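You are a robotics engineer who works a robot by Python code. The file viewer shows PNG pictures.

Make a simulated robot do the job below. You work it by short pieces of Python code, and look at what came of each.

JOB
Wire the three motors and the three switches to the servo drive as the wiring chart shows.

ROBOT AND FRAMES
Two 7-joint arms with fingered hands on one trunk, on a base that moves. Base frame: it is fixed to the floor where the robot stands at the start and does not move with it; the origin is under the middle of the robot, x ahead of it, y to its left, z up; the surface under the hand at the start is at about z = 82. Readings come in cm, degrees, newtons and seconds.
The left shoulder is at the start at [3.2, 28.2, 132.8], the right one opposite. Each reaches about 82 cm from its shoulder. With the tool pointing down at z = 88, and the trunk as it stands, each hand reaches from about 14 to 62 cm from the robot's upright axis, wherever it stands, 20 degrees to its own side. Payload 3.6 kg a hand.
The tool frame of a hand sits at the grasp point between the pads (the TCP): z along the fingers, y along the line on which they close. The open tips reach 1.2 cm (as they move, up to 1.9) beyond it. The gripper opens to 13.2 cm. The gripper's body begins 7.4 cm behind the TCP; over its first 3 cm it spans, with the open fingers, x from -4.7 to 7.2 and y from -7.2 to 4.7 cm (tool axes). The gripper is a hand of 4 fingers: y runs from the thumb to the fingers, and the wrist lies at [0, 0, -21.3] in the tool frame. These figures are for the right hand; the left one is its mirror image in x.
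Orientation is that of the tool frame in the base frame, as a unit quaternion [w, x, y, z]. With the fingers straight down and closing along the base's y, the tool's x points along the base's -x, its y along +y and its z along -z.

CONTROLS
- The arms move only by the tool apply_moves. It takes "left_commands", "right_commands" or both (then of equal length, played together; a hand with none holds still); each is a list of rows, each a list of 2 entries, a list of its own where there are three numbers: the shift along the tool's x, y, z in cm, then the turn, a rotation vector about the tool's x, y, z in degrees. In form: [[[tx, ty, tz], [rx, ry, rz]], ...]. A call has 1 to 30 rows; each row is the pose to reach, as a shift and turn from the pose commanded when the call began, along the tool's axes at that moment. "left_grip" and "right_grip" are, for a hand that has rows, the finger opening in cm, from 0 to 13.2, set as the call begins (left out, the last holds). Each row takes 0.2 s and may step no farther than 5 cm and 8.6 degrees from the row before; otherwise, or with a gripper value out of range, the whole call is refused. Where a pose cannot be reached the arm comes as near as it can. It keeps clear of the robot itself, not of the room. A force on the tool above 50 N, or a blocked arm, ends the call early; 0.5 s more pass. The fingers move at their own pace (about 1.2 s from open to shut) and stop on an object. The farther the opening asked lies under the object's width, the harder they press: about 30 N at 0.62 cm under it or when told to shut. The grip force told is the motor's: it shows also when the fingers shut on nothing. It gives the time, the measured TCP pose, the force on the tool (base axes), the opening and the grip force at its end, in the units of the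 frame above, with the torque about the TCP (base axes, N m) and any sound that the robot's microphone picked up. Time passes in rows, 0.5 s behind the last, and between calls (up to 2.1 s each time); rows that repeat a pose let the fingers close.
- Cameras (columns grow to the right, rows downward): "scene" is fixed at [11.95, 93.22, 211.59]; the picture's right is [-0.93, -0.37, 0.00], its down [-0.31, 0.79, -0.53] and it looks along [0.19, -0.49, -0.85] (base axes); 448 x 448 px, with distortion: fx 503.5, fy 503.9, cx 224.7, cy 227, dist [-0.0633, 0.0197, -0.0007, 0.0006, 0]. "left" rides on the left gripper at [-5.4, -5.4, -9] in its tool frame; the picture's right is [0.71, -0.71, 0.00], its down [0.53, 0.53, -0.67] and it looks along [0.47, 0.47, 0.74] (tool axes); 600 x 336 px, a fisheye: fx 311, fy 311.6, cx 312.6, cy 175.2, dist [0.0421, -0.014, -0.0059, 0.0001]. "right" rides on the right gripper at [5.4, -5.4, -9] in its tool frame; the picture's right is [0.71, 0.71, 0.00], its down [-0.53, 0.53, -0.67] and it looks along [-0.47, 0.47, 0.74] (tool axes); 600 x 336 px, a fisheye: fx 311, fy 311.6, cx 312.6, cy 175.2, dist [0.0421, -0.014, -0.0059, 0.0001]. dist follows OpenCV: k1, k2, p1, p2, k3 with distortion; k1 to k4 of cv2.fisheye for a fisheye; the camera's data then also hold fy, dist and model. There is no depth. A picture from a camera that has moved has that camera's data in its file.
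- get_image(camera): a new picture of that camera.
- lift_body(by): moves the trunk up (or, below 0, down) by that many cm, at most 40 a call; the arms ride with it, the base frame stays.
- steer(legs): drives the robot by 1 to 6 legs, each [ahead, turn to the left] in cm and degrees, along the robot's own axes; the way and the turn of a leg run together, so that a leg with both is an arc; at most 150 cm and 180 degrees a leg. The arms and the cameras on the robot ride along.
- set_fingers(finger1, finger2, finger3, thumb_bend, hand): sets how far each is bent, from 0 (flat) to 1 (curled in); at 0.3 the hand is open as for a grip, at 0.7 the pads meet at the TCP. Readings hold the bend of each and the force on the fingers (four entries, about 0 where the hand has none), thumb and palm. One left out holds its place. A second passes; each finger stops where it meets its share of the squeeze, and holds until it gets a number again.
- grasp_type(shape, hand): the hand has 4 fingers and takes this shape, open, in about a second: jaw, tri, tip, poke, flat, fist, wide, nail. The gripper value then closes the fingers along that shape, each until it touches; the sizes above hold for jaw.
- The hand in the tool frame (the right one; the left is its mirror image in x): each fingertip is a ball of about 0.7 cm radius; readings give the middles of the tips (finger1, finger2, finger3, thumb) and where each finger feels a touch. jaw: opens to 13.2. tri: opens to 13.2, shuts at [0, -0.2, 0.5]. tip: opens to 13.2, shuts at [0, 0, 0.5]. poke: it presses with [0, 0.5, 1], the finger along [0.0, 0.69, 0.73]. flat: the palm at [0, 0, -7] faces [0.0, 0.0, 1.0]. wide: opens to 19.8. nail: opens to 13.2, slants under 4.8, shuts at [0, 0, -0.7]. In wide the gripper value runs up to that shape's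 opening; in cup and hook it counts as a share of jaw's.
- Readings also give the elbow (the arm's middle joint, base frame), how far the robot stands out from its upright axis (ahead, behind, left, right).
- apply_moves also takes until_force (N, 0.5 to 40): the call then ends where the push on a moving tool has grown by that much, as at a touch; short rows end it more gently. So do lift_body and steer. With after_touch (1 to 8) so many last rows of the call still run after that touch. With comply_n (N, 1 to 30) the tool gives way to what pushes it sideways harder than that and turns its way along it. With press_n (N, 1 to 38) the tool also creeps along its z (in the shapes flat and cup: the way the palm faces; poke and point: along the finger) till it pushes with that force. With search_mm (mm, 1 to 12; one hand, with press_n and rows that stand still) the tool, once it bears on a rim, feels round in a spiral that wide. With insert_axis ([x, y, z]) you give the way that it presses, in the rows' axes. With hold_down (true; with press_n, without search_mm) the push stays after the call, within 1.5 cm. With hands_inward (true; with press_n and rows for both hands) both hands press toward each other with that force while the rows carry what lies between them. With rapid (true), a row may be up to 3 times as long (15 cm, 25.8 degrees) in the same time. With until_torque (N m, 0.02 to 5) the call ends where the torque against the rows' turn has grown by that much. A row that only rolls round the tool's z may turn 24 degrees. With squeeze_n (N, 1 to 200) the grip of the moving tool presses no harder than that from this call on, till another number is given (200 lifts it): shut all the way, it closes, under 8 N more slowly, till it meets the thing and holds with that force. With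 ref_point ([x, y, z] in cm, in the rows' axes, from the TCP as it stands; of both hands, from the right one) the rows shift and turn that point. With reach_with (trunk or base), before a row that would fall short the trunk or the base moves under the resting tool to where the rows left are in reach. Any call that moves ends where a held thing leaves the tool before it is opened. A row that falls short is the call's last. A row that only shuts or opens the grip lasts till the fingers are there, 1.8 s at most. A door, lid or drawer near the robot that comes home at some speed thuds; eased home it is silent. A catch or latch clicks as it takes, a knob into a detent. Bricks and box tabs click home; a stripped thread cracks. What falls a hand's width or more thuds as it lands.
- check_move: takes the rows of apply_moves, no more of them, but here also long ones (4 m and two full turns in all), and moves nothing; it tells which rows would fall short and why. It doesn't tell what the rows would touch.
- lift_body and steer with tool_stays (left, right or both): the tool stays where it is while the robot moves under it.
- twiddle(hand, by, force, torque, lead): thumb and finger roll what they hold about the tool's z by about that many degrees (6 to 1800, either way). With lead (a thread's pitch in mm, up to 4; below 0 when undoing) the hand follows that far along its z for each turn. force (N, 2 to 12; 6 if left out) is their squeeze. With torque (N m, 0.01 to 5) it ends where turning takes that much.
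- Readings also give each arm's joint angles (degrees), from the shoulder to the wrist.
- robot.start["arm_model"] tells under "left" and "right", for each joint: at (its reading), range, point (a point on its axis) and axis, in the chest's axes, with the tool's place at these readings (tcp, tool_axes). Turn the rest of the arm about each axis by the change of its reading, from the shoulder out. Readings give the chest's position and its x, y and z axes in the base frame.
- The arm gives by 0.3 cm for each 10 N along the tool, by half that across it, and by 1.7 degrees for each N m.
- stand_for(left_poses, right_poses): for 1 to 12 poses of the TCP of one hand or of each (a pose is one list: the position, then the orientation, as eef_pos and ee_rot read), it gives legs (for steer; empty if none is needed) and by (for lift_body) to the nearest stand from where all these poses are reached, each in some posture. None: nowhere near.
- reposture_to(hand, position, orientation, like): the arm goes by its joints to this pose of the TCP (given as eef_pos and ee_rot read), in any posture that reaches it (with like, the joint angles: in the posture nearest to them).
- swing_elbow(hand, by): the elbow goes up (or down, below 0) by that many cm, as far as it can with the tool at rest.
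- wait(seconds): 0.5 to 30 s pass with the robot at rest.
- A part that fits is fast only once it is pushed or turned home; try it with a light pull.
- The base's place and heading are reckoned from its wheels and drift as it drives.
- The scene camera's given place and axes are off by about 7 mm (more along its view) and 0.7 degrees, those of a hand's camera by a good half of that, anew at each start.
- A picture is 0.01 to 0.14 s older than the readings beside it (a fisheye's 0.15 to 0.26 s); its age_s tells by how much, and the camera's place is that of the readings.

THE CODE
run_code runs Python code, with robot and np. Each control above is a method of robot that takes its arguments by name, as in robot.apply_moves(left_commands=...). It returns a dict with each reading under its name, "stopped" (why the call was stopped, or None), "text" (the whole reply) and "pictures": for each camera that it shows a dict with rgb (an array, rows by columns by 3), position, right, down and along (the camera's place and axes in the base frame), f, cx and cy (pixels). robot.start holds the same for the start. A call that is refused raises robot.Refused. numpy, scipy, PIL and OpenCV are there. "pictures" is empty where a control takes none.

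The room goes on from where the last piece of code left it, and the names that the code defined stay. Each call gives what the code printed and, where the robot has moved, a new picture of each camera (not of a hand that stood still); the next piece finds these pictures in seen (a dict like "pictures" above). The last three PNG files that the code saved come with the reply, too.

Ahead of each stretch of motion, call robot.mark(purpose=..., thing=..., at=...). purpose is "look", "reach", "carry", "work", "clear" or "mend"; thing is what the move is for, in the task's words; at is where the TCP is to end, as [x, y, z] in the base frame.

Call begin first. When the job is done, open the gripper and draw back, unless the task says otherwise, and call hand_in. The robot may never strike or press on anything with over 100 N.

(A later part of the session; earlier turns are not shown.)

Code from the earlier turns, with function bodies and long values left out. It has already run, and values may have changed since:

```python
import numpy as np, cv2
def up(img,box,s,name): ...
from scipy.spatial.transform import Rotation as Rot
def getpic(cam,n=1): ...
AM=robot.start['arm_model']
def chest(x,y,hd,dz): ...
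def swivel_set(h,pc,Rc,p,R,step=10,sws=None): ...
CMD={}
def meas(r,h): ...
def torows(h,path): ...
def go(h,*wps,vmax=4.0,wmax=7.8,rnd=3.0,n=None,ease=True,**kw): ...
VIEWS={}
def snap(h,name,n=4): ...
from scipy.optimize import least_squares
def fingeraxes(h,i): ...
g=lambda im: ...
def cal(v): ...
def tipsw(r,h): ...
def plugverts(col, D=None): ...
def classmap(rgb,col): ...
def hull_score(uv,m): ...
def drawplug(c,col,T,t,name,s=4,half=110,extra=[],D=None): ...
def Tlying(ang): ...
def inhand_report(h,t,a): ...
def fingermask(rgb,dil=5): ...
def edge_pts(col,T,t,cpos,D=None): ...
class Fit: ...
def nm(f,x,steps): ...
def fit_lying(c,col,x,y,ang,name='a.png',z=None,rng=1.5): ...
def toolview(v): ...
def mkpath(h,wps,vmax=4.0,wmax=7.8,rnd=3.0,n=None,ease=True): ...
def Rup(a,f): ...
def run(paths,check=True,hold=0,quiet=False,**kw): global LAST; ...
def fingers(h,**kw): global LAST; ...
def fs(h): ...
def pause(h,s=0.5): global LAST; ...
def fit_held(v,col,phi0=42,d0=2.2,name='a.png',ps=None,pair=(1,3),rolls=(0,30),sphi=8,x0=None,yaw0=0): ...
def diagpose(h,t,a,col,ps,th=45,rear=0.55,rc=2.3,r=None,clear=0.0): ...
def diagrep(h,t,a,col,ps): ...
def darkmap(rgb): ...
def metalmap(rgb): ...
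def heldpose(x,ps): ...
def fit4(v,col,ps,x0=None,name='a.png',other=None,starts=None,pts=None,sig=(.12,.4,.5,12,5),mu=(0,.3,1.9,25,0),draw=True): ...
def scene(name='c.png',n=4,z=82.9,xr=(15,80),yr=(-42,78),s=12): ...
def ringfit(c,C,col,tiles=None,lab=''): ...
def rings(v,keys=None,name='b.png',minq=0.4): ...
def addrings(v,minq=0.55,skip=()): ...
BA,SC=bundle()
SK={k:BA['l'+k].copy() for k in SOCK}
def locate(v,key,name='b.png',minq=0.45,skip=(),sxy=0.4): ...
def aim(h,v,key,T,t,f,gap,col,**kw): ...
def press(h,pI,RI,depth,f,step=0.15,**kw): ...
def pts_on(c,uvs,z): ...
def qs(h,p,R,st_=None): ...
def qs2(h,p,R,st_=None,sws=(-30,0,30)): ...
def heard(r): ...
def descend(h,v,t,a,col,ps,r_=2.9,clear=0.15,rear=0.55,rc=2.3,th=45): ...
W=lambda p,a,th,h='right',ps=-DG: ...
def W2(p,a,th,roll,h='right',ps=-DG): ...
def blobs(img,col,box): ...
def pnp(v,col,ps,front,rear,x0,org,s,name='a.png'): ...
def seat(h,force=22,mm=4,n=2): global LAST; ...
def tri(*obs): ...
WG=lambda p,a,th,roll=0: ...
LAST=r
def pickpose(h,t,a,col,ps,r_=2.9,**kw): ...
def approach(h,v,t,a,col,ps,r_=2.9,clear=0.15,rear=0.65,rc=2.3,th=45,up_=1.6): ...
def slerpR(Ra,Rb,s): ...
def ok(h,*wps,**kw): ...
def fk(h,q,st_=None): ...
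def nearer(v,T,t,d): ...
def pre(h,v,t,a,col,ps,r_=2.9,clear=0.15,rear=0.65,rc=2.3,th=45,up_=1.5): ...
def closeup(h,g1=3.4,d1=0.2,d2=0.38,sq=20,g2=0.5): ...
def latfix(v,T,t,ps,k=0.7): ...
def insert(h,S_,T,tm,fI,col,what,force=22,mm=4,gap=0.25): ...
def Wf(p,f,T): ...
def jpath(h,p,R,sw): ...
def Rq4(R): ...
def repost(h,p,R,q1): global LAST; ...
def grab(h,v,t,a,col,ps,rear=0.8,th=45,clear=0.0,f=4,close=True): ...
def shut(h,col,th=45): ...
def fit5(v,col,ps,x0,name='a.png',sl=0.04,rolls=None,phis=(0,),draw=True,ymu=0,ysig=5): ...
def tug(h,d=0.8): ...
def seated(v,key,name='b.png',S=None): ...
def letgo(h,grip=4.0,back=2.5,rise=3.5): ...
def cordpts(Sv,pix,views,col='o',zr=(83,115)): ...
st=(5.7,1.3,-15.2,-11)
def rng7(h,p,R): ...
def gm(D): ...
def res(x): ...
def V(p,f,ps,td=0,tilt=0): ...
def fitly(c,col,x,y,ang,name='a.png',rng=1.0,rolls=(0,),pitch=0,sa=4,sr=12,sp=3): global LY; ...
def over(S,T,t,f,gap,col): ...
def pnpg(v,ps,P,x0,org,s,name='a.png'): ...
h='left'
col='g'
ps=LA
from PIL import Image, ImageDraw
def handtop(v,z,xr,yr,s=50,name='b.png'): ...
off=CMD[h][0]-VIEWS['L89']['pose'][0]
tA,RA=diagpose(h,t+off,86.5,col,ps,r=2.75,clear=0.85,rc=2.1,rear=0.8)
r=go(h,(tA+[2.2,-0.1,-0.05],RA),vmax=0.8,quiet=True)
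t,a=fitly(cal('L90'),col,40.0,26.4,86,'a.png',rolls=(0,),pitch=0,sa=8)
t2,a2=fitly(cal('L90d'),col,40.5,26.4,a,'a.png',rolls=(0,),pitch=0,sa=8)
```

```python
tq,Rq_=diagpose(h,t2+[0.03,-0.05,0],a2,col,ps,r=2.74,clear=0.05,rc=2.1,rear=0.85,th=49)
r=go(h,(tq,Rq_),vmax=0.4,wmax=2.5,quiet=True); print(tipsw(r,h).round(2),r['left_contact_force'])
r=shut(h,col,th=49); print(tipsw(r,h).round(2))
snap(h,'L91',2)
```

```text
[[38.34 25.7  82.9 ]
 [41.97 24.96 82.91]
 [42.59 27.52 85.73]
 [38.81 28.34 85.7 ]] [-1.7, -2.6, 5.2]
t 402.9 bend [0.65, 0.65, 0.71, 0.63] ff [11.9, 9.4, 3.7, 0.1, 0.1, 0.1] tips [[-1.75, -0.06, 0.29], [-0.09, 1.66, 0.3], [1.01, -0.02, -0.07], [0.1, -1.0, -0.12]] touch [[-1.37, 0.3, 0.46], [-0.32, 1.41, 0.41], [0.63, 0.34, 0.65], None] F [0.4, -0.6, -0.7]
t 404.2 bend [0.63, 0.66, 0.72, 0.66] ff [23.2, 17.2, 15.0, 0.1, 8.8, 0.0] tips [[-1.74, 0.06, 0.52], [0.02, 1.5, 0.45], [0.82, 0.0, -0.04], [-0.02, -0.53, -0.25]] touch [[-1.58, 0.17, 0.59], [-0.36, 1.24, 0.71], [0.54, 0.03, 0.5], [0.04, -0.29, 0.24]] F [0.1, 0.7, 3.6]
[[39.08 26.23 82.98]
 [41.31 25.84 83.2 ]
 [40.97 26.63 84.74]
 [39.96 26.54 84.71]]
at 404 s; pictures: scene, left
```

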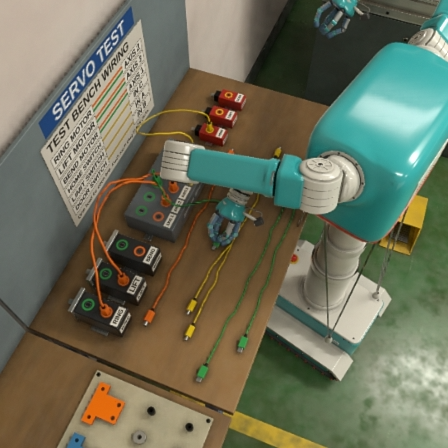

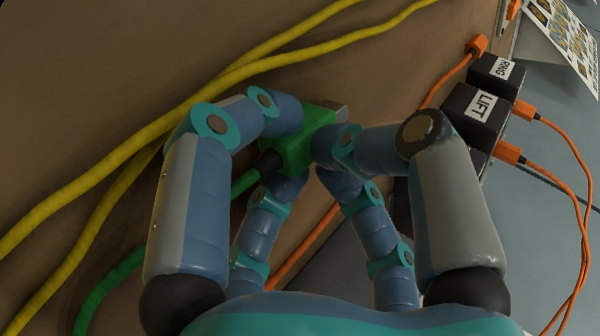

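```python
robot.mark(purpose='carry',thing='green lead from AXIS 3 to the LIFT motor',at=[63,50,94])
p,R=CMD[h]
r=go(h,(p+[0.3,-0.3,4.0],R),vmax=1.5); fs(h)
snap(h,'L92'); T,tt,xh=fit5('L92',col,ps,[0,0.9,1.8,3.8,0,0],phis=(-8,0,8))
```

```text
left at [40.73 26.3  88.23] err [0.07 0.2  0.05] ang 0.34 F [0.2, 0.2, 0.3] elbow [48.06, 29.17, 121.43] q [84.0, 39.5, -120.1, 123.3, 77.1, -96.6, 64.1]
t 405.7 bend [0.63, 0.66, 0.72, 0.66] ff [22.4, 18.4, 11.6, 0.1, 0.0, 0.0] tips [[-1.74, 0.06, 0.52], [0.02, 1.5, 0.45], [0.68, 0.03, 0.09], [-0.05, -0.43, -0.17]] touch [[-1.59, 0.2, 0.53], [-0.29, 1.28, 0.64], [0.35, 0.01, 0.46], None] F [0.2, 0.2, 0.3]
held: phi 33.2 yaw -0.2 roll -5 score 161 pinch lat 0.01 norm -0.04 behind front 2.07 tip [ 0.43 -0.51  3.2 ]
at 406 s; pictures: scene, left, a.png
```

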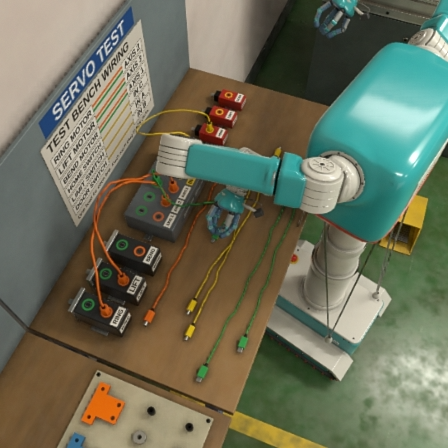

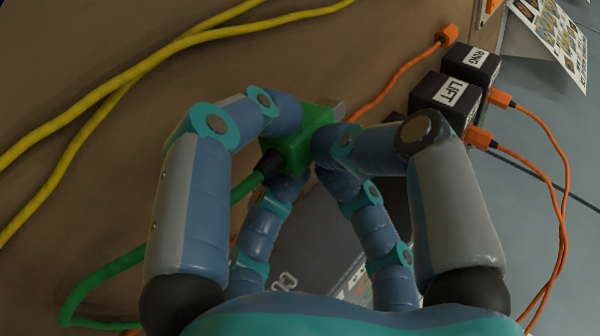

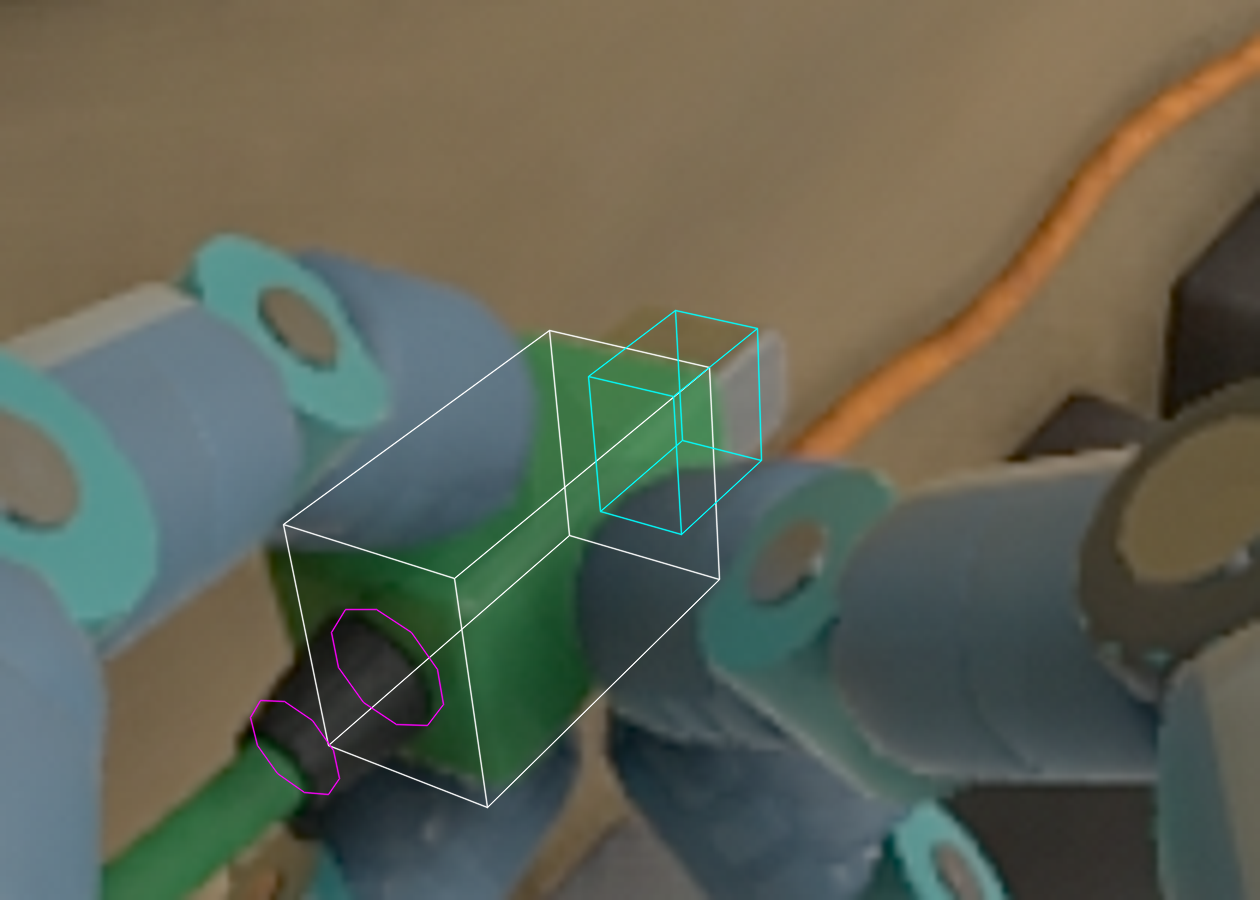

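```python
def scz(name='c.png',box=(60,90,300,390),s=4,n=6):
    global SV
    S=getpic('scene',n); q=dict(SC); q['rgb']=S['rgb']; q['rgbf']=S['rgbf']; SV=q
    x0,y0,x1,y1=box; im=Image.fromarray(np.asarray(S['rgb'],dtype=np.uint8)).crop(box).resize(((x1-x0)*s,(y1-y0)*s),Image.LANCZOS); d=ImageDraw.Draw(im)
    for x in range(x0,x1,20): d.line([((x-x0+.5)*s,0),((x-x0+.5)*s,8)],fill=(0,255,255)); d.text(((x-x0)*s+4,8),str(x),fill=(0,255,255))
    for y in range((y0+19)//20*20,y1,20): d.line([(0,(y-y0+.5)*s),(8,(y-y0+.5)*s)],fill=(0,255,255)); d.text((10,(y-y0)*s-3),str(y),fill=(0,255,255))
    im.save(name); return q
scz(box=(80,140,260,360),s=5)
up(VIEWS['L92']['rgb'],(300,0,600,336),3,'b.png')
```

```text
at 406 s; pictures: c.png, b.png
```

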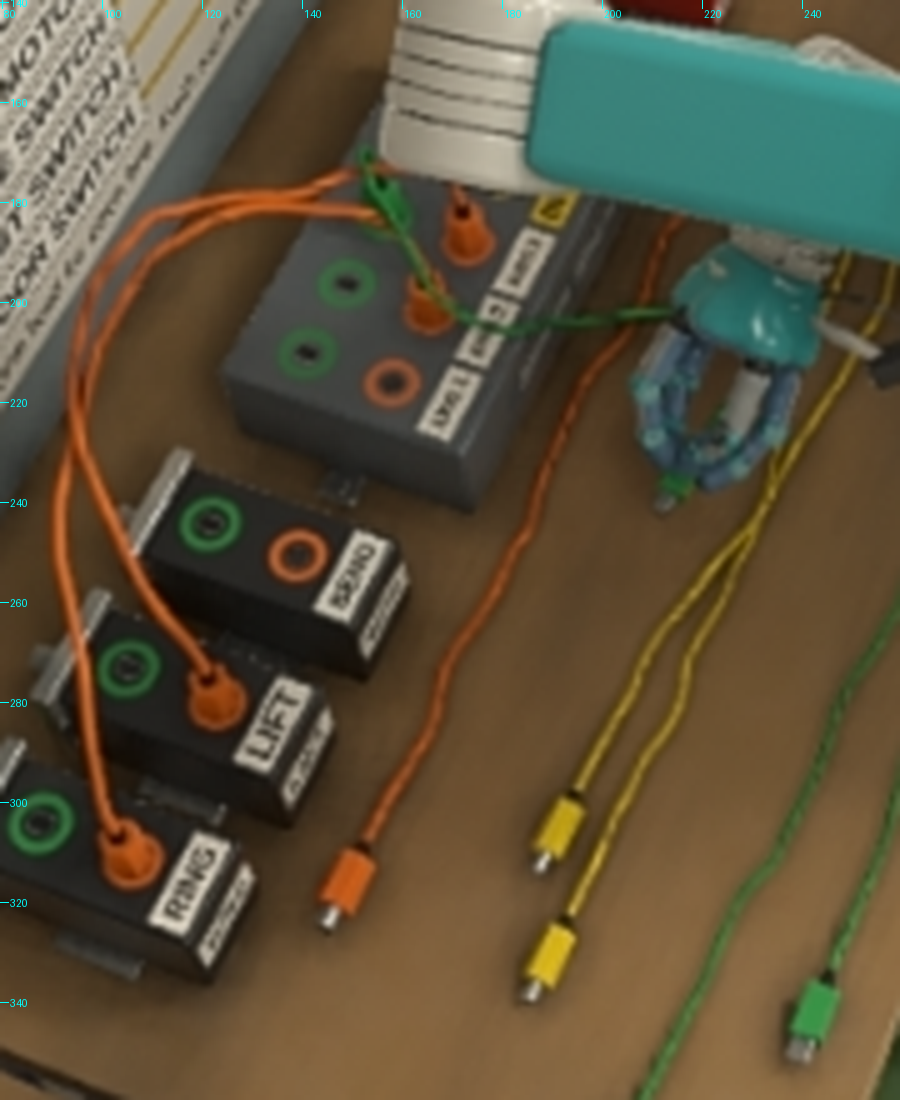

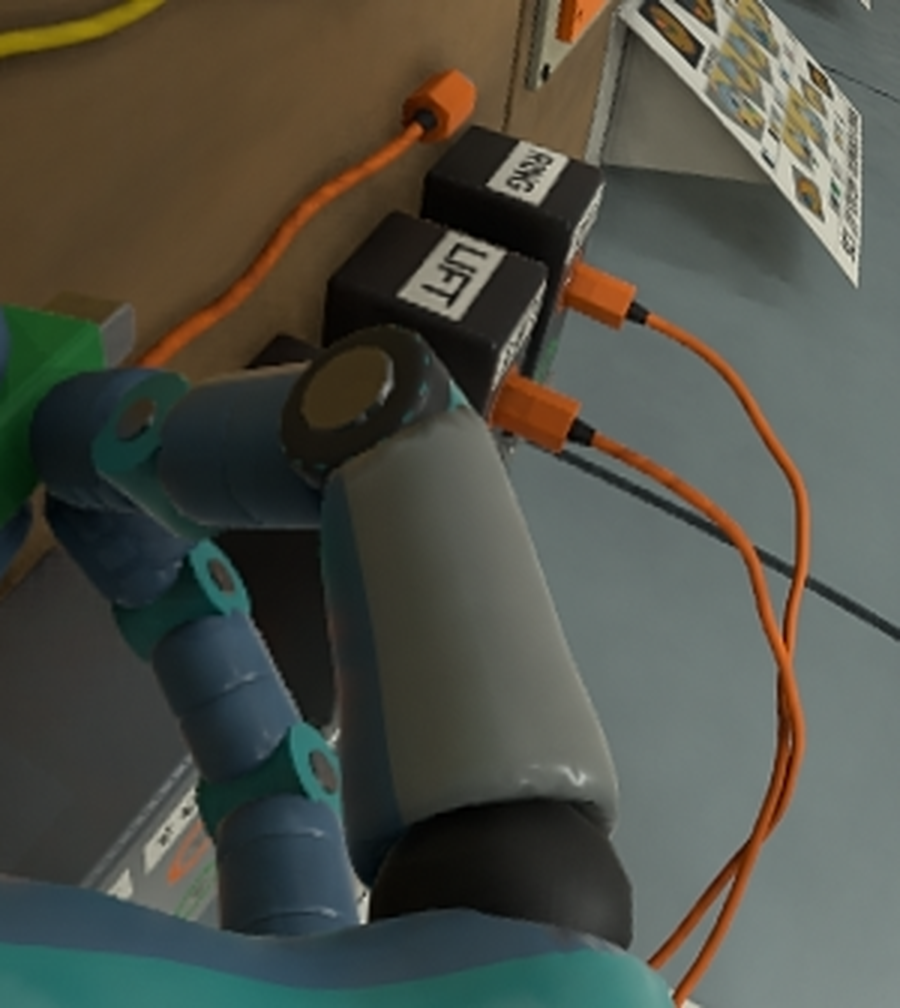

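```python
def sp(x,y,box=(80,140),s=5): return (round(box[0]+x/s-.5,1),round(box[1]+y/s-.5,1))
print('oL cord'); cordpts(SV,[sp(*q) for q in [(190,640),(140,575),(105,505),(78,420),(80,330),(105,265),(150,215),(230,195),(300,190),(340,177)]],['L92','L89','L88'],zr=(89,120))
print('oR cord'); cordpts(SV,[sp(*q) for q in [(105,810),(92,740),(80,650),(62,560),(65,480),(85,400),(110,320),(150,260),(220,217),(300,210),(360,213)]],['L92','L89','L88'],zr=(89,120))
print('g'); cordpts(SV,[sp(*q) for q in [(385,215),(410,260),(440,305),(490,323),(560,320),(640,314)]],['L92','L89','L88'],col='g',zr=(83,120))
```

```text
oL cord
(117.5, 267.5) [[[58.0, 49.9, 96.5], [56.3, 51.5, 100.8]], [[57.9, 50.0, 96.8], [56.3, 51.5, 100.8]], [[58.1, 49.8, 96.2], [56.7, 51.1, 99.8]]]
(107.5, 254.5) [[[60.0, 49.5, 101.5], [59.3, 50.1, 103.0]], [[60.1, 49.4, 101.2], [59.4, 50.0, 102.8]], [[60.1, 49.4, 101.2], [59.2, 50.2, 103.2]]]
(100.5, 240.5) [[[62.1, 47.9, 104.5]], [[62.2, 47.8, 104.2]], [[62.2, 47.8, 104.2]]]
(95.1, 223.5) [[[64.7, 45.0, 106.5]], [[64.8, 44.9, 106.2]], [[64.7, 45.0, 106.5]]]
(95.5, 205.5) [[[67.3, 40.2, 106.3], [66.9, 40.6, 107.0]], [], [[69.7, 38.0, 101.8], [67.4, 40.1, 106.0]]]
(100.5, 192.5) [[[67.6, 36.7, 107.0]], [], [[69.1, 35.2, 104.2]]]
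(109.5, 182.5) [[], [], [[69.1, 30.8, 103.0]]]
(125.5, 178.5) [[], [], [[64.3, 29.7, 105.8]]]
(139.5, 177.5) [[], [], [[61.8, 27.2, 104.2], [60.3, 29.2, 107.5]]]
(147.5, 174.9) [[], [], [[60.3, 25.5, 104.0], [58.6, 27.9, 107.8]]]
oR cord
(100.5, 301.5) [[[58.2, 59.3, 95.0]], [[58.2, 59.3, 95.0]], [[60.2, 57.9, 90.0], [58.3, 59.2, 94.8]]]
(97.9, 287.5) [[[62.4, 54.8, 90.8], [58.9, 57.5, 99.2]], [[59.0, 57.5, 99.0]], [[60.5, 56.3, 95.2], [59.1, 57.4, 98.8]]]
(95.5, 269.5) [[[61.8, 53.5, 99.2], [60.2, 54.7, 102.7]], [[61.8, 53.5, 99.2], [60.3, 54.6, 102.5]], [[61.4, 53.7, 100.0], [60.3, 54.6, 102.5]]]
(91.9, 251.5) [[[63.2, 50.9, 103.2], [62.7, 51.3, 104.2]], [[63.3, 50.8, 103.0], [62.8, 51.2, 104.0]], [[63.2, 50.9, 103.2], [62.9, 51.1, 103.8]]]
(92.5, 235.5) [[[64.0, 47.9, 105.8]], [[64.1, 47.8, 105.5]], [[64.1, 47.8, 105.5]]]
(96.5, 219.5) [[[64.8, 44.0, 106.8]], [[64.9, 43.9, 106.5]], [[70.0, 39.2, 96.5], [64.8, 44.0, 106.8]]]
(101.5, 203.5) [[[66.4, 38.9, 105.8], [65.9, 39.4, 106.7]], [], [[68.5, 36.8, 101.8], [66.1, 39.3, 106.5]]]
(109.5, 191.5) [[[66.0, 35.2, 106.2]], [], [[66.8, 34.3, 104.8], [66.2, 35.0, 106.0]]]
(123.5, 182.9) [[], [], [[64.4, 30.9, 105.2], [63.8, 31.6, 106.5]]]
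(139.5, 181.5) [[], [], [[61.8, 27.6, 103.0], [59.6, 30.5, 107.8]]]
(151.5, 182.1) [[], [], [[56.7, 29.5, 107.8]]]
g
(156.5, 182.5) [[], [], [[63.1, 17.9, 89.5]]]
(161.5, 191.5) [[], [], []]
(167.5, 200.5) [[], [], [[54.9, 26.4, 96.0], [54.6, 26.8, 96.8], [54.4, 27.1, 97.2]]]
(177.5, 204.1) [[], [], [[53.3, 24.0, 91.8]]]
(191.5, 203.5) [[[52.1, 17.8, 84.0]], [], [[51.2, 19.6, 87.0]]]
(207.5, 202.3) [[[47.3, 16.7, 85.8]], [], []]
at 406 s; pictures: none, as the robot has not moved
```

```python
up(VIEWS['L88']['rgb'],(0,0,600,336),2.2,'a.png'); up(VIEWS['L87']['rgb'],(0,0,600,336),2.2,'b.png'); snap('right','R84'); up(VIEWS['R84']['rgb'],(0,0,600,336),2.2,'c.png'); print(VIEWS['L88']['pose'][0],VIEWS['L87']['pose'][0])
```

```text
[ 48.06   1.88 102.84] [63.32 16.72 90.87]
at 406 s; pictures: a.png, b.png, c.png
```

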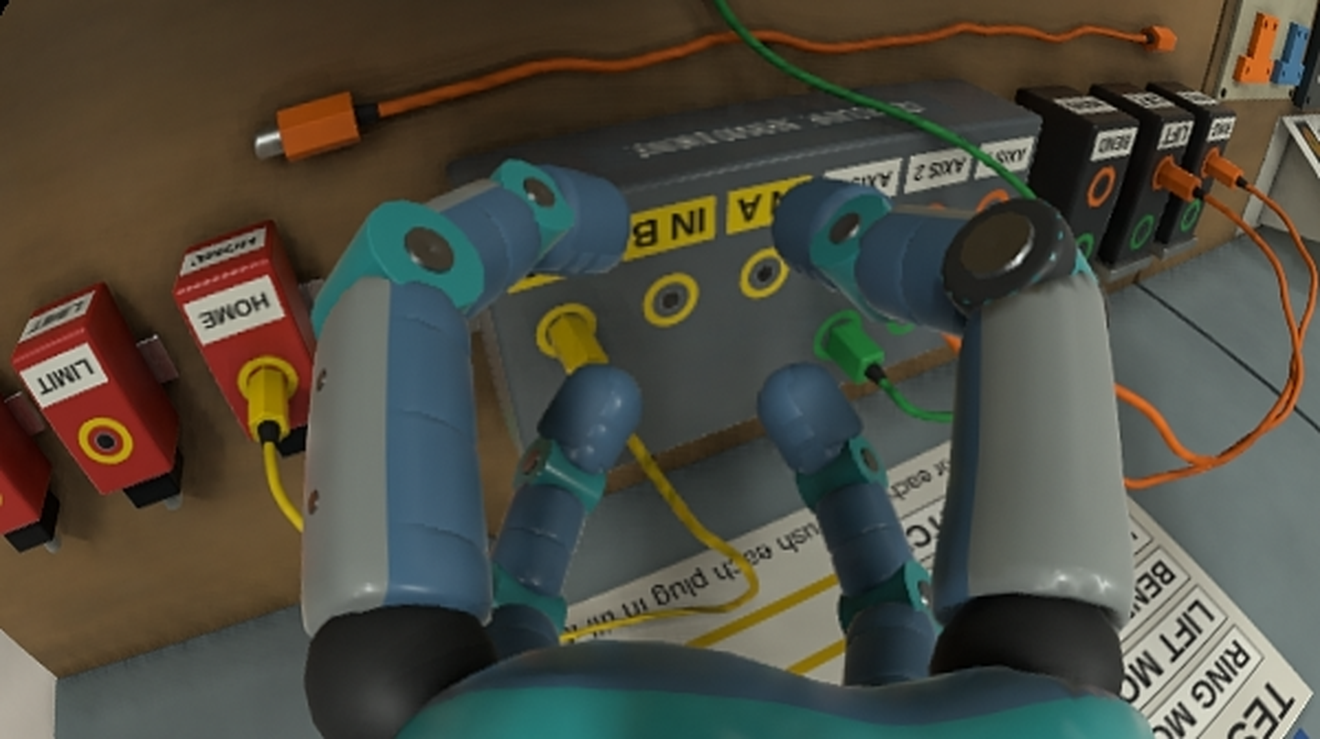

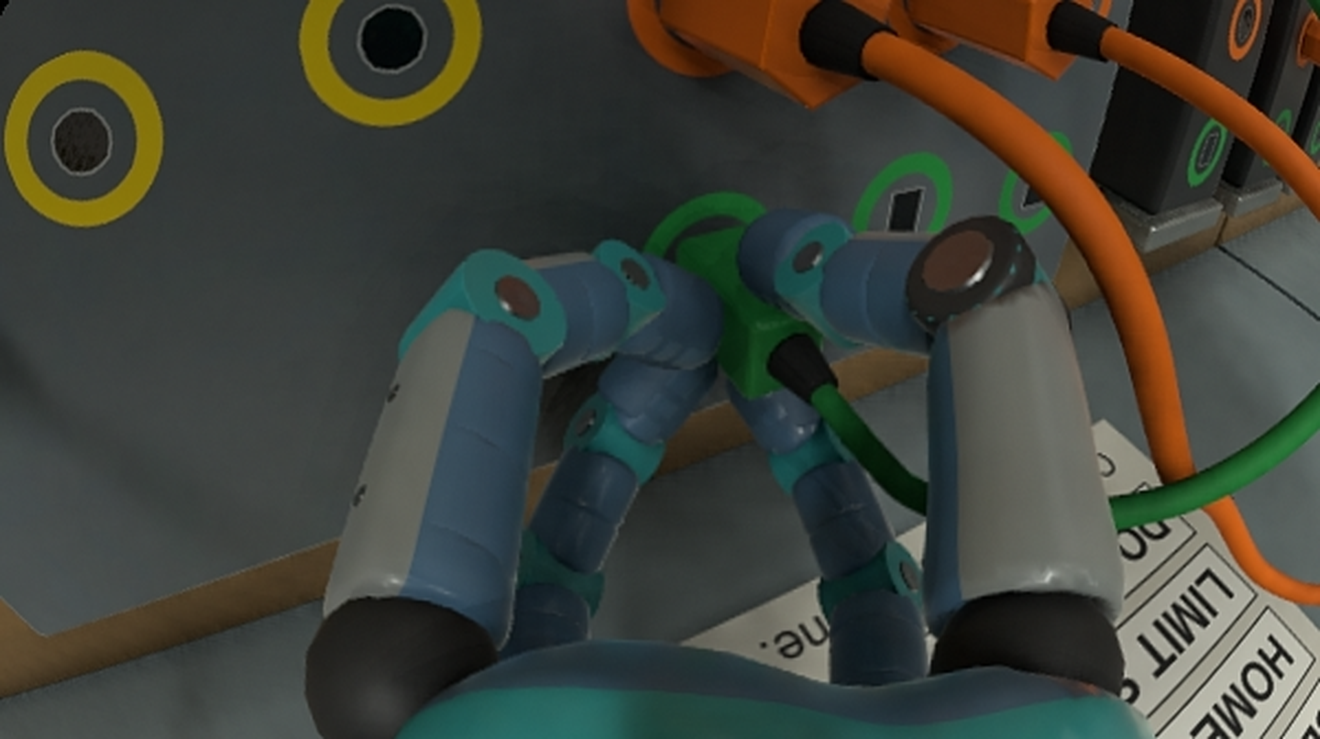

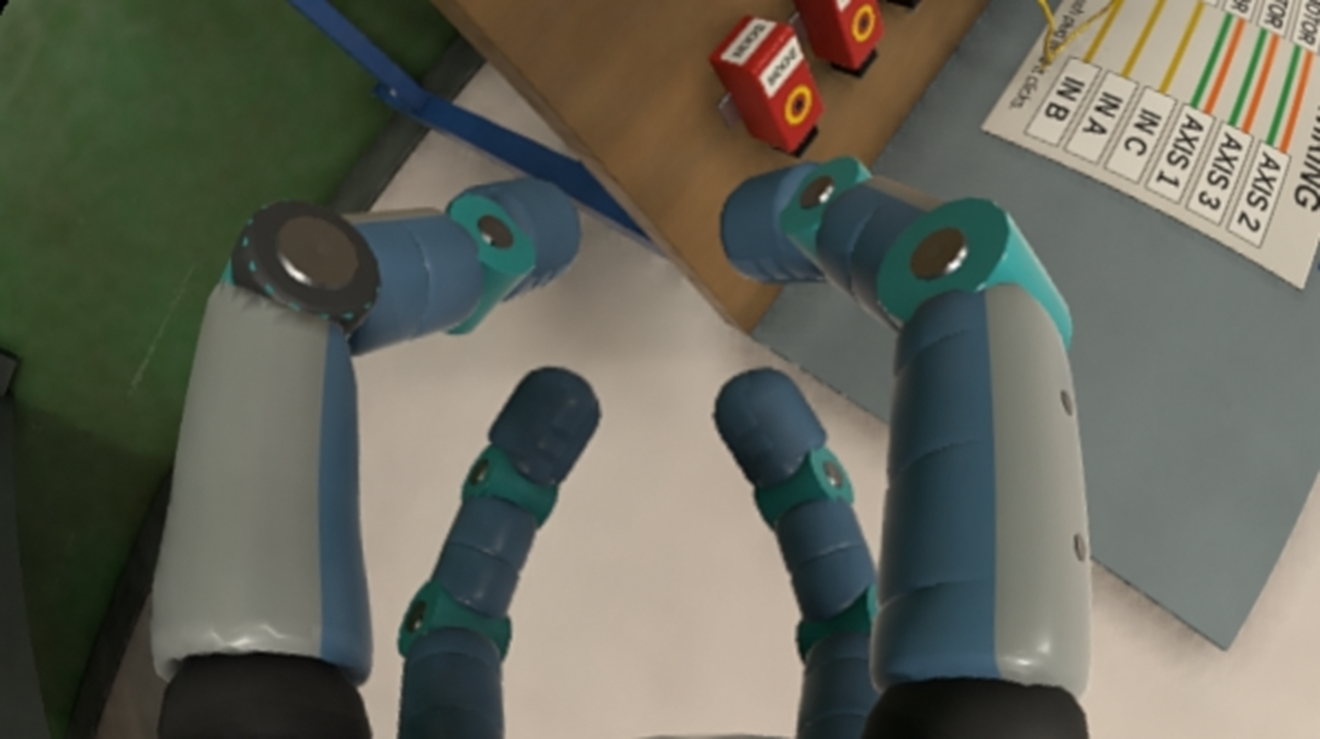

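```python
f=90; pE,RE=over(SK['gL'],T,tt,f,2.0,col); print(pE,RE, rng7(h,pE,RE))
routes={}
routes['a']=[V((42,36,97),-85,ps,95,20),V((44,49,103),-25,ps),V((46,53,103),35,ps),V((51,46,99),90,ps,90,20),(np.array([57,44.3,95.5]),RE),(np.array([62.5,44.5,95]),RE),(pE,RE)]
routes['b']=[V((42,36,97),-85,ps,95,20),V((46,46,102),-25,ps),V((49,48,102),35,ps,60,10),V((53,45,98),90,ps,90,25),(np.array([58,44.3,95.5]),RE),(np.array([62.5,44.5,95]),RE),(pE,RE)]
for k,w in routes.items():
    print(k,ok(h,*w))
    for p_,R_ in w: print('   ',p_.round(0),rng7(h,p_,R_))
```

```text
[63.27866386 48.62941567 93.93278355] [[-0.75129449 -0.65878734  0.03944399]
 [-0.5357977   0.64374722  0.54636099]
 [-0.38532766  0.38934401 -0.83662049]] d48 sw -30..10 j7 148..168
a left hand would fall short: row 15, 17, 18, 19 (row 15: joint 3, 7 at its end (1 is at the shoulder); short by 0.0 cm and 3.0 degr
    [42. 36. 97.] d27 sw 0..50 j7 31..37
    [ 44.  49. 103.] d35 sw -20..60 j7 24..46
    [ 46.  53. 103.] d39 sw -20..70 j7 66..98
    [51. 46. 99.] d37 -
    [57. 44. 96.] d41 -
    [62. 44. 95.] d47 sw -10..-10 j7 165..165
    [63. 49. 94.] d48 sw -30..10 j7 148..168
b left hand would fall short: row 16, 17, 18 (row 16: joint 3, 7 at its end (1 is at the shoulder); short by 3.4 cm and 3.0 degrees;
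    [42. 36. 97.] d27 sw 0..50 j7 31..37
    [ 46.  46. 102.] d35 sw -20..60 j7 31..52
    [ 49.  48. 102.] d36 sw -20..60 j7 105..115
    [53. 45. 98.] d38 -
    [58. 44. 96.] d42 -
    [62. 44. 95.] d47 sw -10..-10 j7 165..165
    [63. 49. 94.] d48 sw -30..10 j7 148..168
at 406 s; pictures: scene
```

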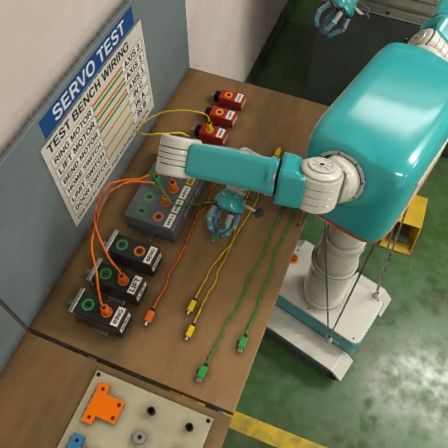

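```python
routes['c']=[V((42,36,97),-85,ps,95,20),V((44,49,103),-25,ps),V((47,51,102),25,ps,30,10),Wf((52,45.5,97.5),50,T),Wf((58,44.0,95.5),62,T),Wf((62.5,44.8,95),76,T),(pE,RE)]
for k in 'c':
    w=routes[k]; print(k,ok(h,*w))
    for p_,R_ in w: print('   ',p_.round(0),rng7(h,p_,R_))
print(np.array(AM[h]['range']))
pI,RI=over(SK['gL'],T,tt,f,-1.3,col); print(ok(h,*w,(pI,RI)), rng7(h,pI,RI))
```

```text
c left hand would fall short: row 15, 16, 17 (row 15: joint 3, 7 at its end (1 is at the shoulder); short by 0.1 cm and 8.0 degrees;
    [42. 36. 97.] d27 sw 0..50 j7 31..37
    [ 44.  49. 103.] d35 sw -20..60 j7 24..46
    [ 47.  51. 102.] d35 sw -30..80 j7 54..97
    [52. 46. 98.] d30 sw -30..30 j7 125..165
    [58. 44. 96.] d38 sw -20..20 j7 144..168
    [62. 45. 95.] d45 sw -20..10 j7 152..167
    [63. 49. 94.] d48 sw -30..10 j7 148..168
[[ -66.  170.]
 [ -23.  147.]
 [-147.  147.]
 [   2.  144.]
 [-164.  164.]
 [-115.  115.]
 [-172.  172.]]
left hand would fall short: row 15, 16, 17 (row 15: joint 3, 7 at its end (1 is at the shoulder); short by 0.1 cm and 8.0 degrees; d49 sw -40..10 j7 142..169
at 406 s; pictures: scene
```

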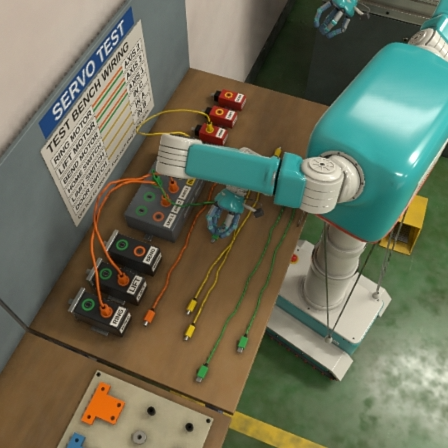

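```python
for p_,R_ in [CMD[h]]+routes['c']:
    d,res_=swivel_set(h,*chest(*st),np.array(p_,float),R_,sws=range(-40,61,20)); print(p_.round(0))
    for sw,qq,e,_ in res_: print('    ',sw,qq.round(0),np.round(e,0))
print(robot.check_move(left_commands=torows(h,mkpath(h,routes['c'])[:30]))['text'])
```

```text
[41. 26. 88.]
     -40 [  23.   35.  -53.  124.   15. -149.   11.] [33. 39. 97.]
     -20 [  39.   43.  -69.  124.   46. -140.   39.] [ 39.  39. 104.]
     0 [  58.   46.  -89.  124.   64. -125.   53.] [ 44.  37. 111.]
     20 [  77.   44. -108.  124.   75. -108.   60.] [ 47.  33. 118.]
     40 [  93.   36. -125.  124.   84.  -90.   63.] [ 47.  27. 124.]
     60 [ 106.   25. -139.  124.   92.  -72.   64.] [ 46.  20. 128.]
[42. 36. 97.]
     -40 [   8.   50.    0.  138.   53. -142.   12.] [ 28.  49. 102.]
     -20 [  10.   67.  -10.  138.   68. -125.   25.] [ 30.  54. 110.]
     0 [  22.   85.  -29.  138.   76. -107.   31.] [ 31.  55. 119.]
     20 [ 74.  95. -89. 138.  83. -88.  35.] [ 32.  54. 128.]
     40 [-51. 129.  30. 138.  88. -69.  36.] [ 34.  49. 136.]
     60 [-39. 146.  11. 138.  94. -50.  36.] [ 35.  42. 142.]
[ 44.  49. 103.]
     -40 [ -11.   60.   41.  120.   74. -128.   42.] [ 21.  55. 107.]
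     -20 [ 152.  142. -137.  120.   85. -110.   46.] [ 18.  58. 115.]
     0 [ 126.  131. -125.  120.   94.  -92.   46.] [ 17.  59. 123.]
     20 [ 80. 125. -93. 120. 104. -75.  43.] [ 17.  57. 131.]
     40 [ 31. 129. -58. 120. 115. -58.  37.] [ 19.  54. 139.]
     60 [  3. 140. -44. 120. 133. -43.  24.] [ 23.  48. 144.]
[ 47.  51. 102.]
     -40 [ -12.   58.   41.  120.   63. -120.   86.] [ 21.  55. 107.]
     -20 [ 151.  144. -138.  120.   75. -103.   93.] [ 18.  58. 114.]
     0 [ 127.  132. -128.  120.   84.  -86.   96.] [ 17.  59. 122.]
     20 [ 84. 125. -99. 120.  93. -68.  97.] [ 17.  58. 131.]
     40 [ 33. 128. -61. 120. 104. -50.  94.] [ 20.  54. 138.]
     60 [  2. 138. -44. 120. 120. -33.  84.] [ 23.  49. 143.]
[52. 46. 98.]
     -40 [  -4.   50.   14.  131.   24. -116.  116.] [ 23.  51. 102.]
     -20 [  -8.   67.    8.  131.   37. -106.  133.] [ 24.  56. 109.]
     0 [-10.  84.  -0. 131.  47. -94. 148.] [ 25.  58. 118.]
     20 [  5. 101. -25. 131.  53. -79. 160.] [ 27.  57. 127.]
     40 [-37. 120.   8. 131.  57. -64. 171.] [ 30.  53. 134.]
     60 [ -35.  137.   -3.  131.   57.  -48. -177.] [ 33.  47. 140.]
[58. 44. 96.]
     -40 [  12.   50.    0.  113.   19. -117.  128.] [ 30.  48. 102.]
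     -20 [  14.   66.  -13.  113.   36. -109.  144.] [ 31.  52. 109.]
     0 [ 25.  80. -34. 113.  49. -97. 158.] [ 32.  54. 117.]
     20 [ 62.  89. -80. 113.  59. -83. 168.] [ 34.  53. 125.]
     40 [ 107.   84. -135.  113.   67.  -68.  176.] [ 36.  49. 132.]
     60 [ -56.  144.   18.  113.   74.  -51. -178.] [ 38.  43. 137.]
[62. 45. 95.]
     -40 [  24.   49.   -7.   95.   18. -117.  137.] [ 35.  46. 104.]
     -20 [  29.   63.  -24.   95.   37. -110.  152.] [ 36.  49. 110.]
     0 [ 42.  74. -48.  95.  53. -99. 163.] [ 37.  51. 117.]
     20 [ 69.  80. -85.  95.  66. -86. 171.] [ 38.  50. 124.]
     40 [  97.   76. -125.   95.   78.  -72.  176.] [ 40.  46. 129.]
     60 [-67. 149.  28.  95.  90. -56. 177.] [ 41.  41. 134.]
[63. 49. 94.]
     -40 [  26.   50.   -6.   85.   17. -115.  141.] [ 36.  46. 105.]
     -20 [  31.   62.  -24.   85.   36. -108.  154.] [ 36.  49. 110.]
     0 [ 42.  73. -48.  85.  53. -98. 164.] [ 37.  50. 116.]
     20 [ 65.  78. -83.  85.  68. -86. 171.] [ 39.  49. 122.]
     40 [  91.   76. -120.   85.   82.  -73.  175.] [ 40.  47. 128.]
     60 [ 106.   67. -148.   85.   96.  -59.  175.] [ 42.  42. 132.]
left hand would fall short: row 29, 30 (row 29: joint 3, 7 at its end (1 is at the shoulder); short by 0.0 cm and 8.0 degrees; another posture of the arm reaches the last pose; with reach_with the robot looks for a place from which the rows are in reach)
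left fingertips at the last pose, as now bent (base frame): [[64.6, 49.7, 94.2], [62.3, 49.6, 94.2], [62.7, 48.1, 93.7], [63.6, 48.1, 93.8]]
at 406 s; pictures: scene
```

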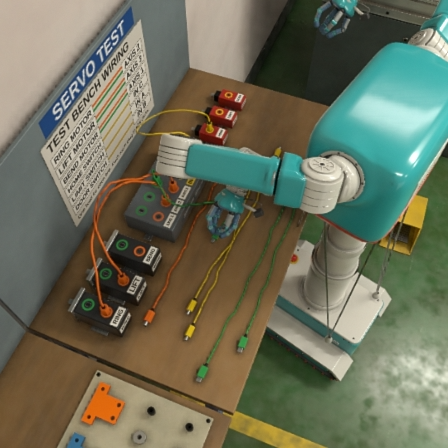

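```python
def ikn(h,p,R,like,wl=0.01):
    like=np.array(like,float); lo,hi=np.array(AM[h]['range']).T
    def e(q):
        pp,RR,_=fk(h,q); return np.r_[pp-p,20*Rot.from_matrix(RR.T@R).as_rotvec(),wl*(q-like)]
    return least_squares(e,np.clip(like,lo+2.1,hi-2.1),bounds=(lo+2,hi-2)).x
def jprev(h,q1,n=9):
    q0=np.array(LAST[h+'_joint angles']); print('to',q1.round(0))
    for s in np.linspace(0,1,n):
        pp,RR,e=fk(h,q0+(q1-q0)*s); cam=RR@np.array([-5.4 if h=='left' else 5.4,-5.4,-9])
        print(' tcp',pp.round(0),'z',RR[:,2].round(2),'elbow',e.round(0),'cam',(pp+cam).round(0))
pA,RA=V((47,52,102),30,ps,35,12)
q1=ikn(h,pA,RA,[-10,72,20,120,70,-103,100]); jprev(h,q1)
```

```text
to [ -21.   68.   38.  118.   68. -106.   95.]
 tcp [41. 26. 88.] z [ 0.16  0.74 -0.66] elbow [ 48.  29. 122.] cam [32. 21. 94.]
 tcp [38. 20. 86.] z [-0.01  0.55 -0.83] elbow [ 47.  33. 116.] cam [30. 15. 94.]
 tcp [38. 16. 86.] z [-0.14  0.35 -0.93] elbow [ 45.  37. 112.] cam [31. 11. 95.]
 tcp [40. 15. 88.] z [-0.2   0.15 -0.97] elbow [ 41.  41. 109.] cam [35. 10. 97.]
 tcp [43. 18. 89.] z [-0.2  -0.01 -0.98] elbow [ 37.  45. 107.] cam [40. 13. 99.]
 tcp [47. 25. 90.] z [-0.13 -0.09 -0.99] elbow [ 32.  49. 106.] cam [ 45.  18. 100.]
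 tcp [48. 33. 93.] z [-0.03 -0.09 -1.  ] elbow [ 27.  53. 107.] cam [ 48.  26. 102.]
 tcp [49. 43. 96.] z [ 0.08 -0.02 -1.  ] elbow [ 22.  56. 109.] cam [ 50.  36. 106.]
 tcp [ 47.  52. 102.] z [ 0.17  0.12 -0.98] elbow [ 18.  58. 112.] cam [ 49.  44. 111.]
at 406 s; pictures: none, as the robot has not moved
```

```python
w1=V((42.5,34.5,97),-85,ps,92,22)
print(ok(h,w1)); r=go(h,w1,vmax=3.2,wmax=6); fs(h)
q1=ikn(h,pA,RA,[-10,72,20,120,70,-103,100]); jprev(h,q1)
```

```text
every row is in reach
left at [42.54 34.49 96.88] err [ 0.04 -0.01 -0.12] ang 0.27 F [0.6, 0.3, 0.2] elbow [36.07, 49.84, 132.57] q [96.9, 88.7, -118.5, 138.6, 78.5, -79.7, 42.0]
t 407.8 bend [0.63, 0.66, 0.72, 0.66] ff [22.8, 18.6, 0.1, 0.0, 0.0, 0.1] tips [[-1.74, 0.06, 0.52], [0.08, 1.33, 0.39], [0.68, 0.03, 0.09], [0.0, -0.42, -0.25]] touch [[-1.56, 0.19, 0.55], [-0.25, 1.21, 0.65], None, None] F [0.6, 0.3, 0.2]
to [ -21.   68.   38.  118.   68. -106.   95.]
 tcp [42. 34. 97.] z [-0.01  0.37 -0.93] elbow [ 36.  50. 132.] cam [ 35.  31. 105.]
 tcp [45. 31. 97.] z [ 0.05  0.32 -0.95] elbow [ 37.  50. 129.] cam [ 37.  27. 104.]
 tcp [47. 29. 96.] z [ 0.08  0.25 -0.96] elbow [ 38.  50. 126.] cam [ 39.  24. 104.]
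 tcp [49. 27. 97.] z [ 0.11  0.17 -0.98] elbow [ 37.  51. 122.] cam [ 41.  22. 104.]
 tcp [50. 28. 97.] z [ 0.13  0.1  -0.99] elbow [ 35.  52. 119.] cam [ 44.  22. 105.]
 tcp [51. 31. 98.] z [ 0.15  0.04 -0.99] elbow [ 32.  53. 115.] cam [ 46.  24. 106.]
 tcp [52. 36. 99.] z [ 0.16  0.03 -0.99] elbow [ 28.  55. 113.] cam [ 49.  28. 107.]
 tcp [ 51.  43. 100.] z [ 0.17  0.05 -0.98] elbow [ 23.  56. 112.] cam [ 50.  35. 109.]
 tcp [ 47.  52. 102.] z [ 0.17  0.12 -0.98] elbow [ 18.  58. 112.] cam [ 49.  44. 111.]
at 408 s; pictures: scene, left
```

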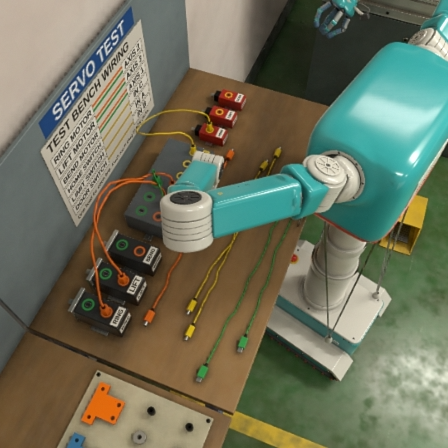

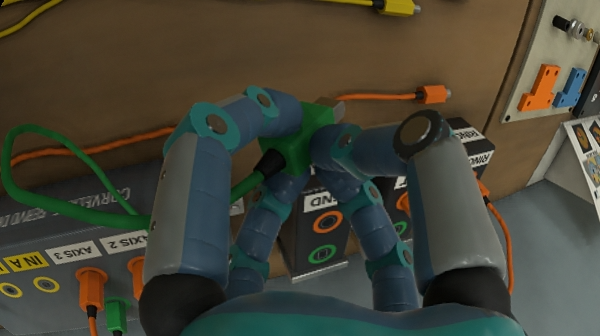

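```python
r=robot.swing_elbow(hand=h,by=-14); LAST=r; print(r['left_joint angles'],r['left_elbow'],r['left_eef_pos'],r['stopped'],r['t']); fs(h)
w=routes['c'][1:]; print(ok(h,*w))
for n in range(2,len(w)): print(n,ok(h,*w[:n]))
```

```text
[29.8, 81.8, -37.1, 137.8, 74.9, -109.1, 35.4] [32.66, 53.78, 118.58] [42.36, 34.68, 97.0] None 410.2
t 410.2 bend [0.63, 0.66, 0.72, 0.66] ff [24.3, 19.8, 0.1, 0.0, 0.1, 0.0] tips [[-1.74, 0.06, 0.52], [0.08, 1.33, 0.39], [0.68, 0.03, 0.09], [0.0, -0.42, -0.25]] touch [[-1.59, 0.19, 0.54], [-0.29, 1.25, 0.76], None, None] F [-0.7, 0.3, -0.2]
every row is in reach
2 every row is in reach
3 every row is in reach
4 every row is in reach
5 every row is in reach
at 410 s; pictures: scene
```

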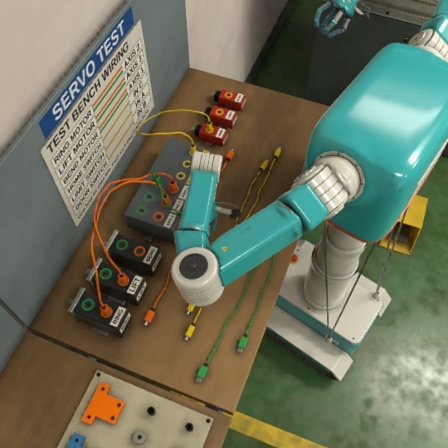

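```python
CMD[h]=meas(LAST,h)
r=go(h,w[0],w[1],Wf((51,46.5,98),47,T),vmax=3.2,wmax=7,hold=1); fs(h)
snap(h,'L93'); T,tt,xh=fit5('L93',col,ps,xh,phis=(-8,0,8)); scz(box=(80,140,260,360),s=4)
```

```text
left at [51.13 46.29 98.  ] err [ 0.13 -0.21  0.  ] ang 0.26 F [-0.6, -0.4, 0.1] elbow [25.22, 56.73, 127.99] q [-10.0, 102.7, -10.9, 130.1, 52.0, -74.8, 156.6]
t 415.4 bend [0.63, 0.66, 0.72, 0.67] ff [25.0, 23.6, 0.0, 0.1, 0.1, 0.0] tips [[-1.74, 0.06, 0.52], [0.08, 1.33, 0.39], [0.68, 0.03, 0.09], [0.0, -0.42, -0.25]] touch [[-1.46, 0.16, 0.64], [-0.33, 1.2, 0.72], None, None] F [-0.6, -0.4, 0.1]
held: phi 31.2 yaw -3.6 roll -3 score 155 pinch lat 0.00 norm 0.02 behind front 1.96 tip [ 0.18 -0.58  3.16]
at 415 s; pictures: scene, left, a.png, c.png
```

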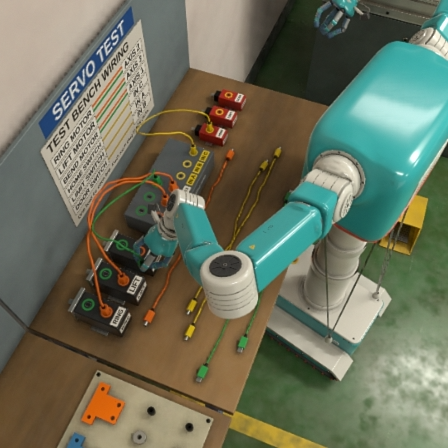

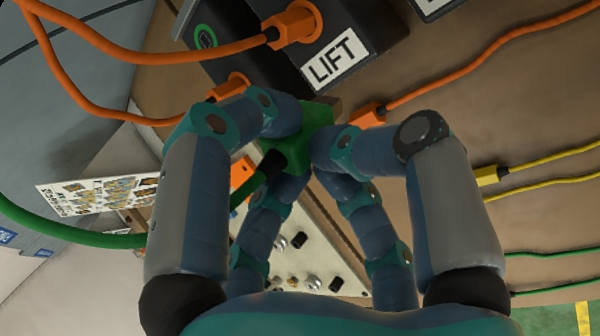

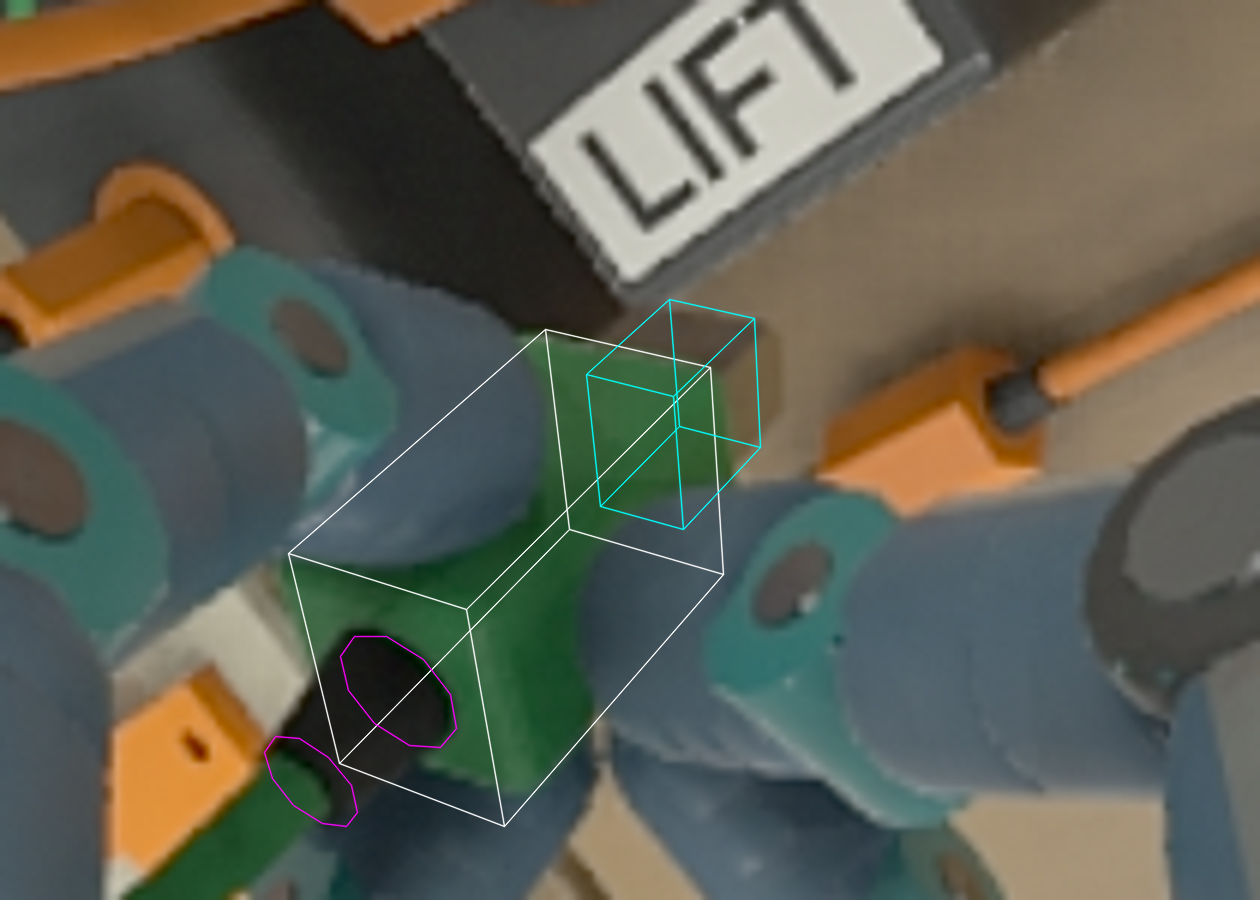

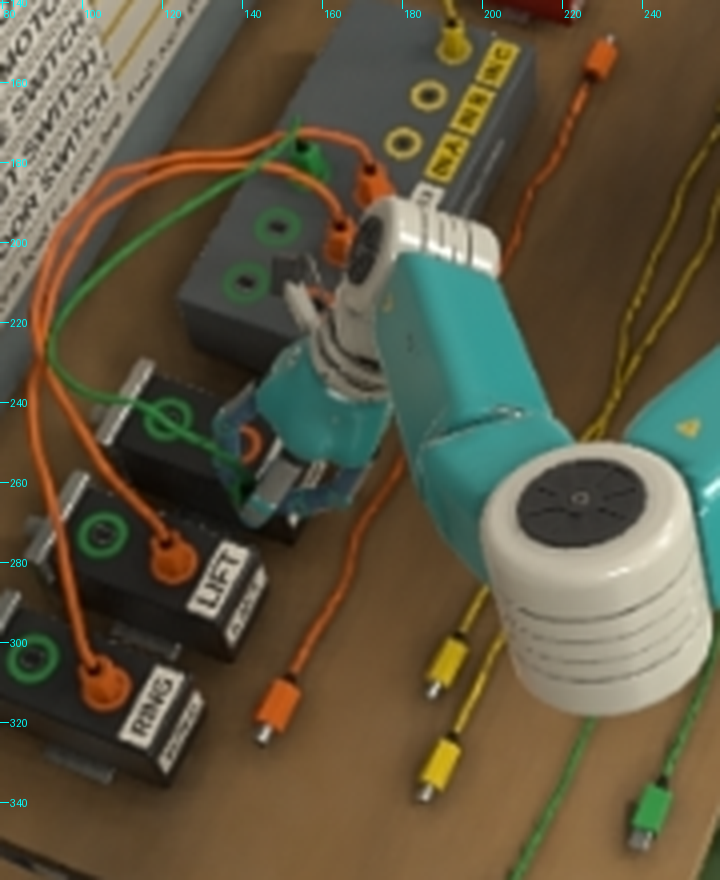

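```python
pE,RE=over(SK['gL'],T,tt,f,2.0,col)
w2=[Wf((58,44.0,95.5),62,T),Wf((62.5,44.8,95),76,T),(pE,RE)]
print(ok(h,*w2))
def zoom(v,box,s,name,gam=0.6):
    im=VIEWS[v]['rgbf'] if 'rgbf' in VIEWS[v] else VIEWS[v]['rgb']; im=255*(np.asarray(im,float)/255)**gam
    x0,y0,x1,y1=box; I=Image.fromarray(np.clip(im,0,255).astype(np.uint8)).crop(box).resize(((x1-x0)*s,(y1-y0)*s),Image.BICUBIC); d=ImageDraw.Draw(I)
    for x in range((x0+9)//10*10,x1,10): d.line([((x-x0+.5)*s,0),((x-x0+.5)*s,8)],fill=(0,255,255)); d.text(((x-x0)*s+8,8),str(x),fill=(0,255,255))
    for y in range((y0+9)//10*10,y1,10): d.line([(0,(y-y0+.5)*s),(8,(y-y0+.5)*s)],fill=(0,255,255)); d.text((10,(y-y0)*s-3),str(y),fill=(0,255,255))
    I.save(name)
zoom('L93',(240,85,360,205),9,'a.png'); zoom('L92',(240,85,360,205),9,'b.png')
```

```text
every row is in reach
at 415 s; pictures: scene, a.png, b.png
```

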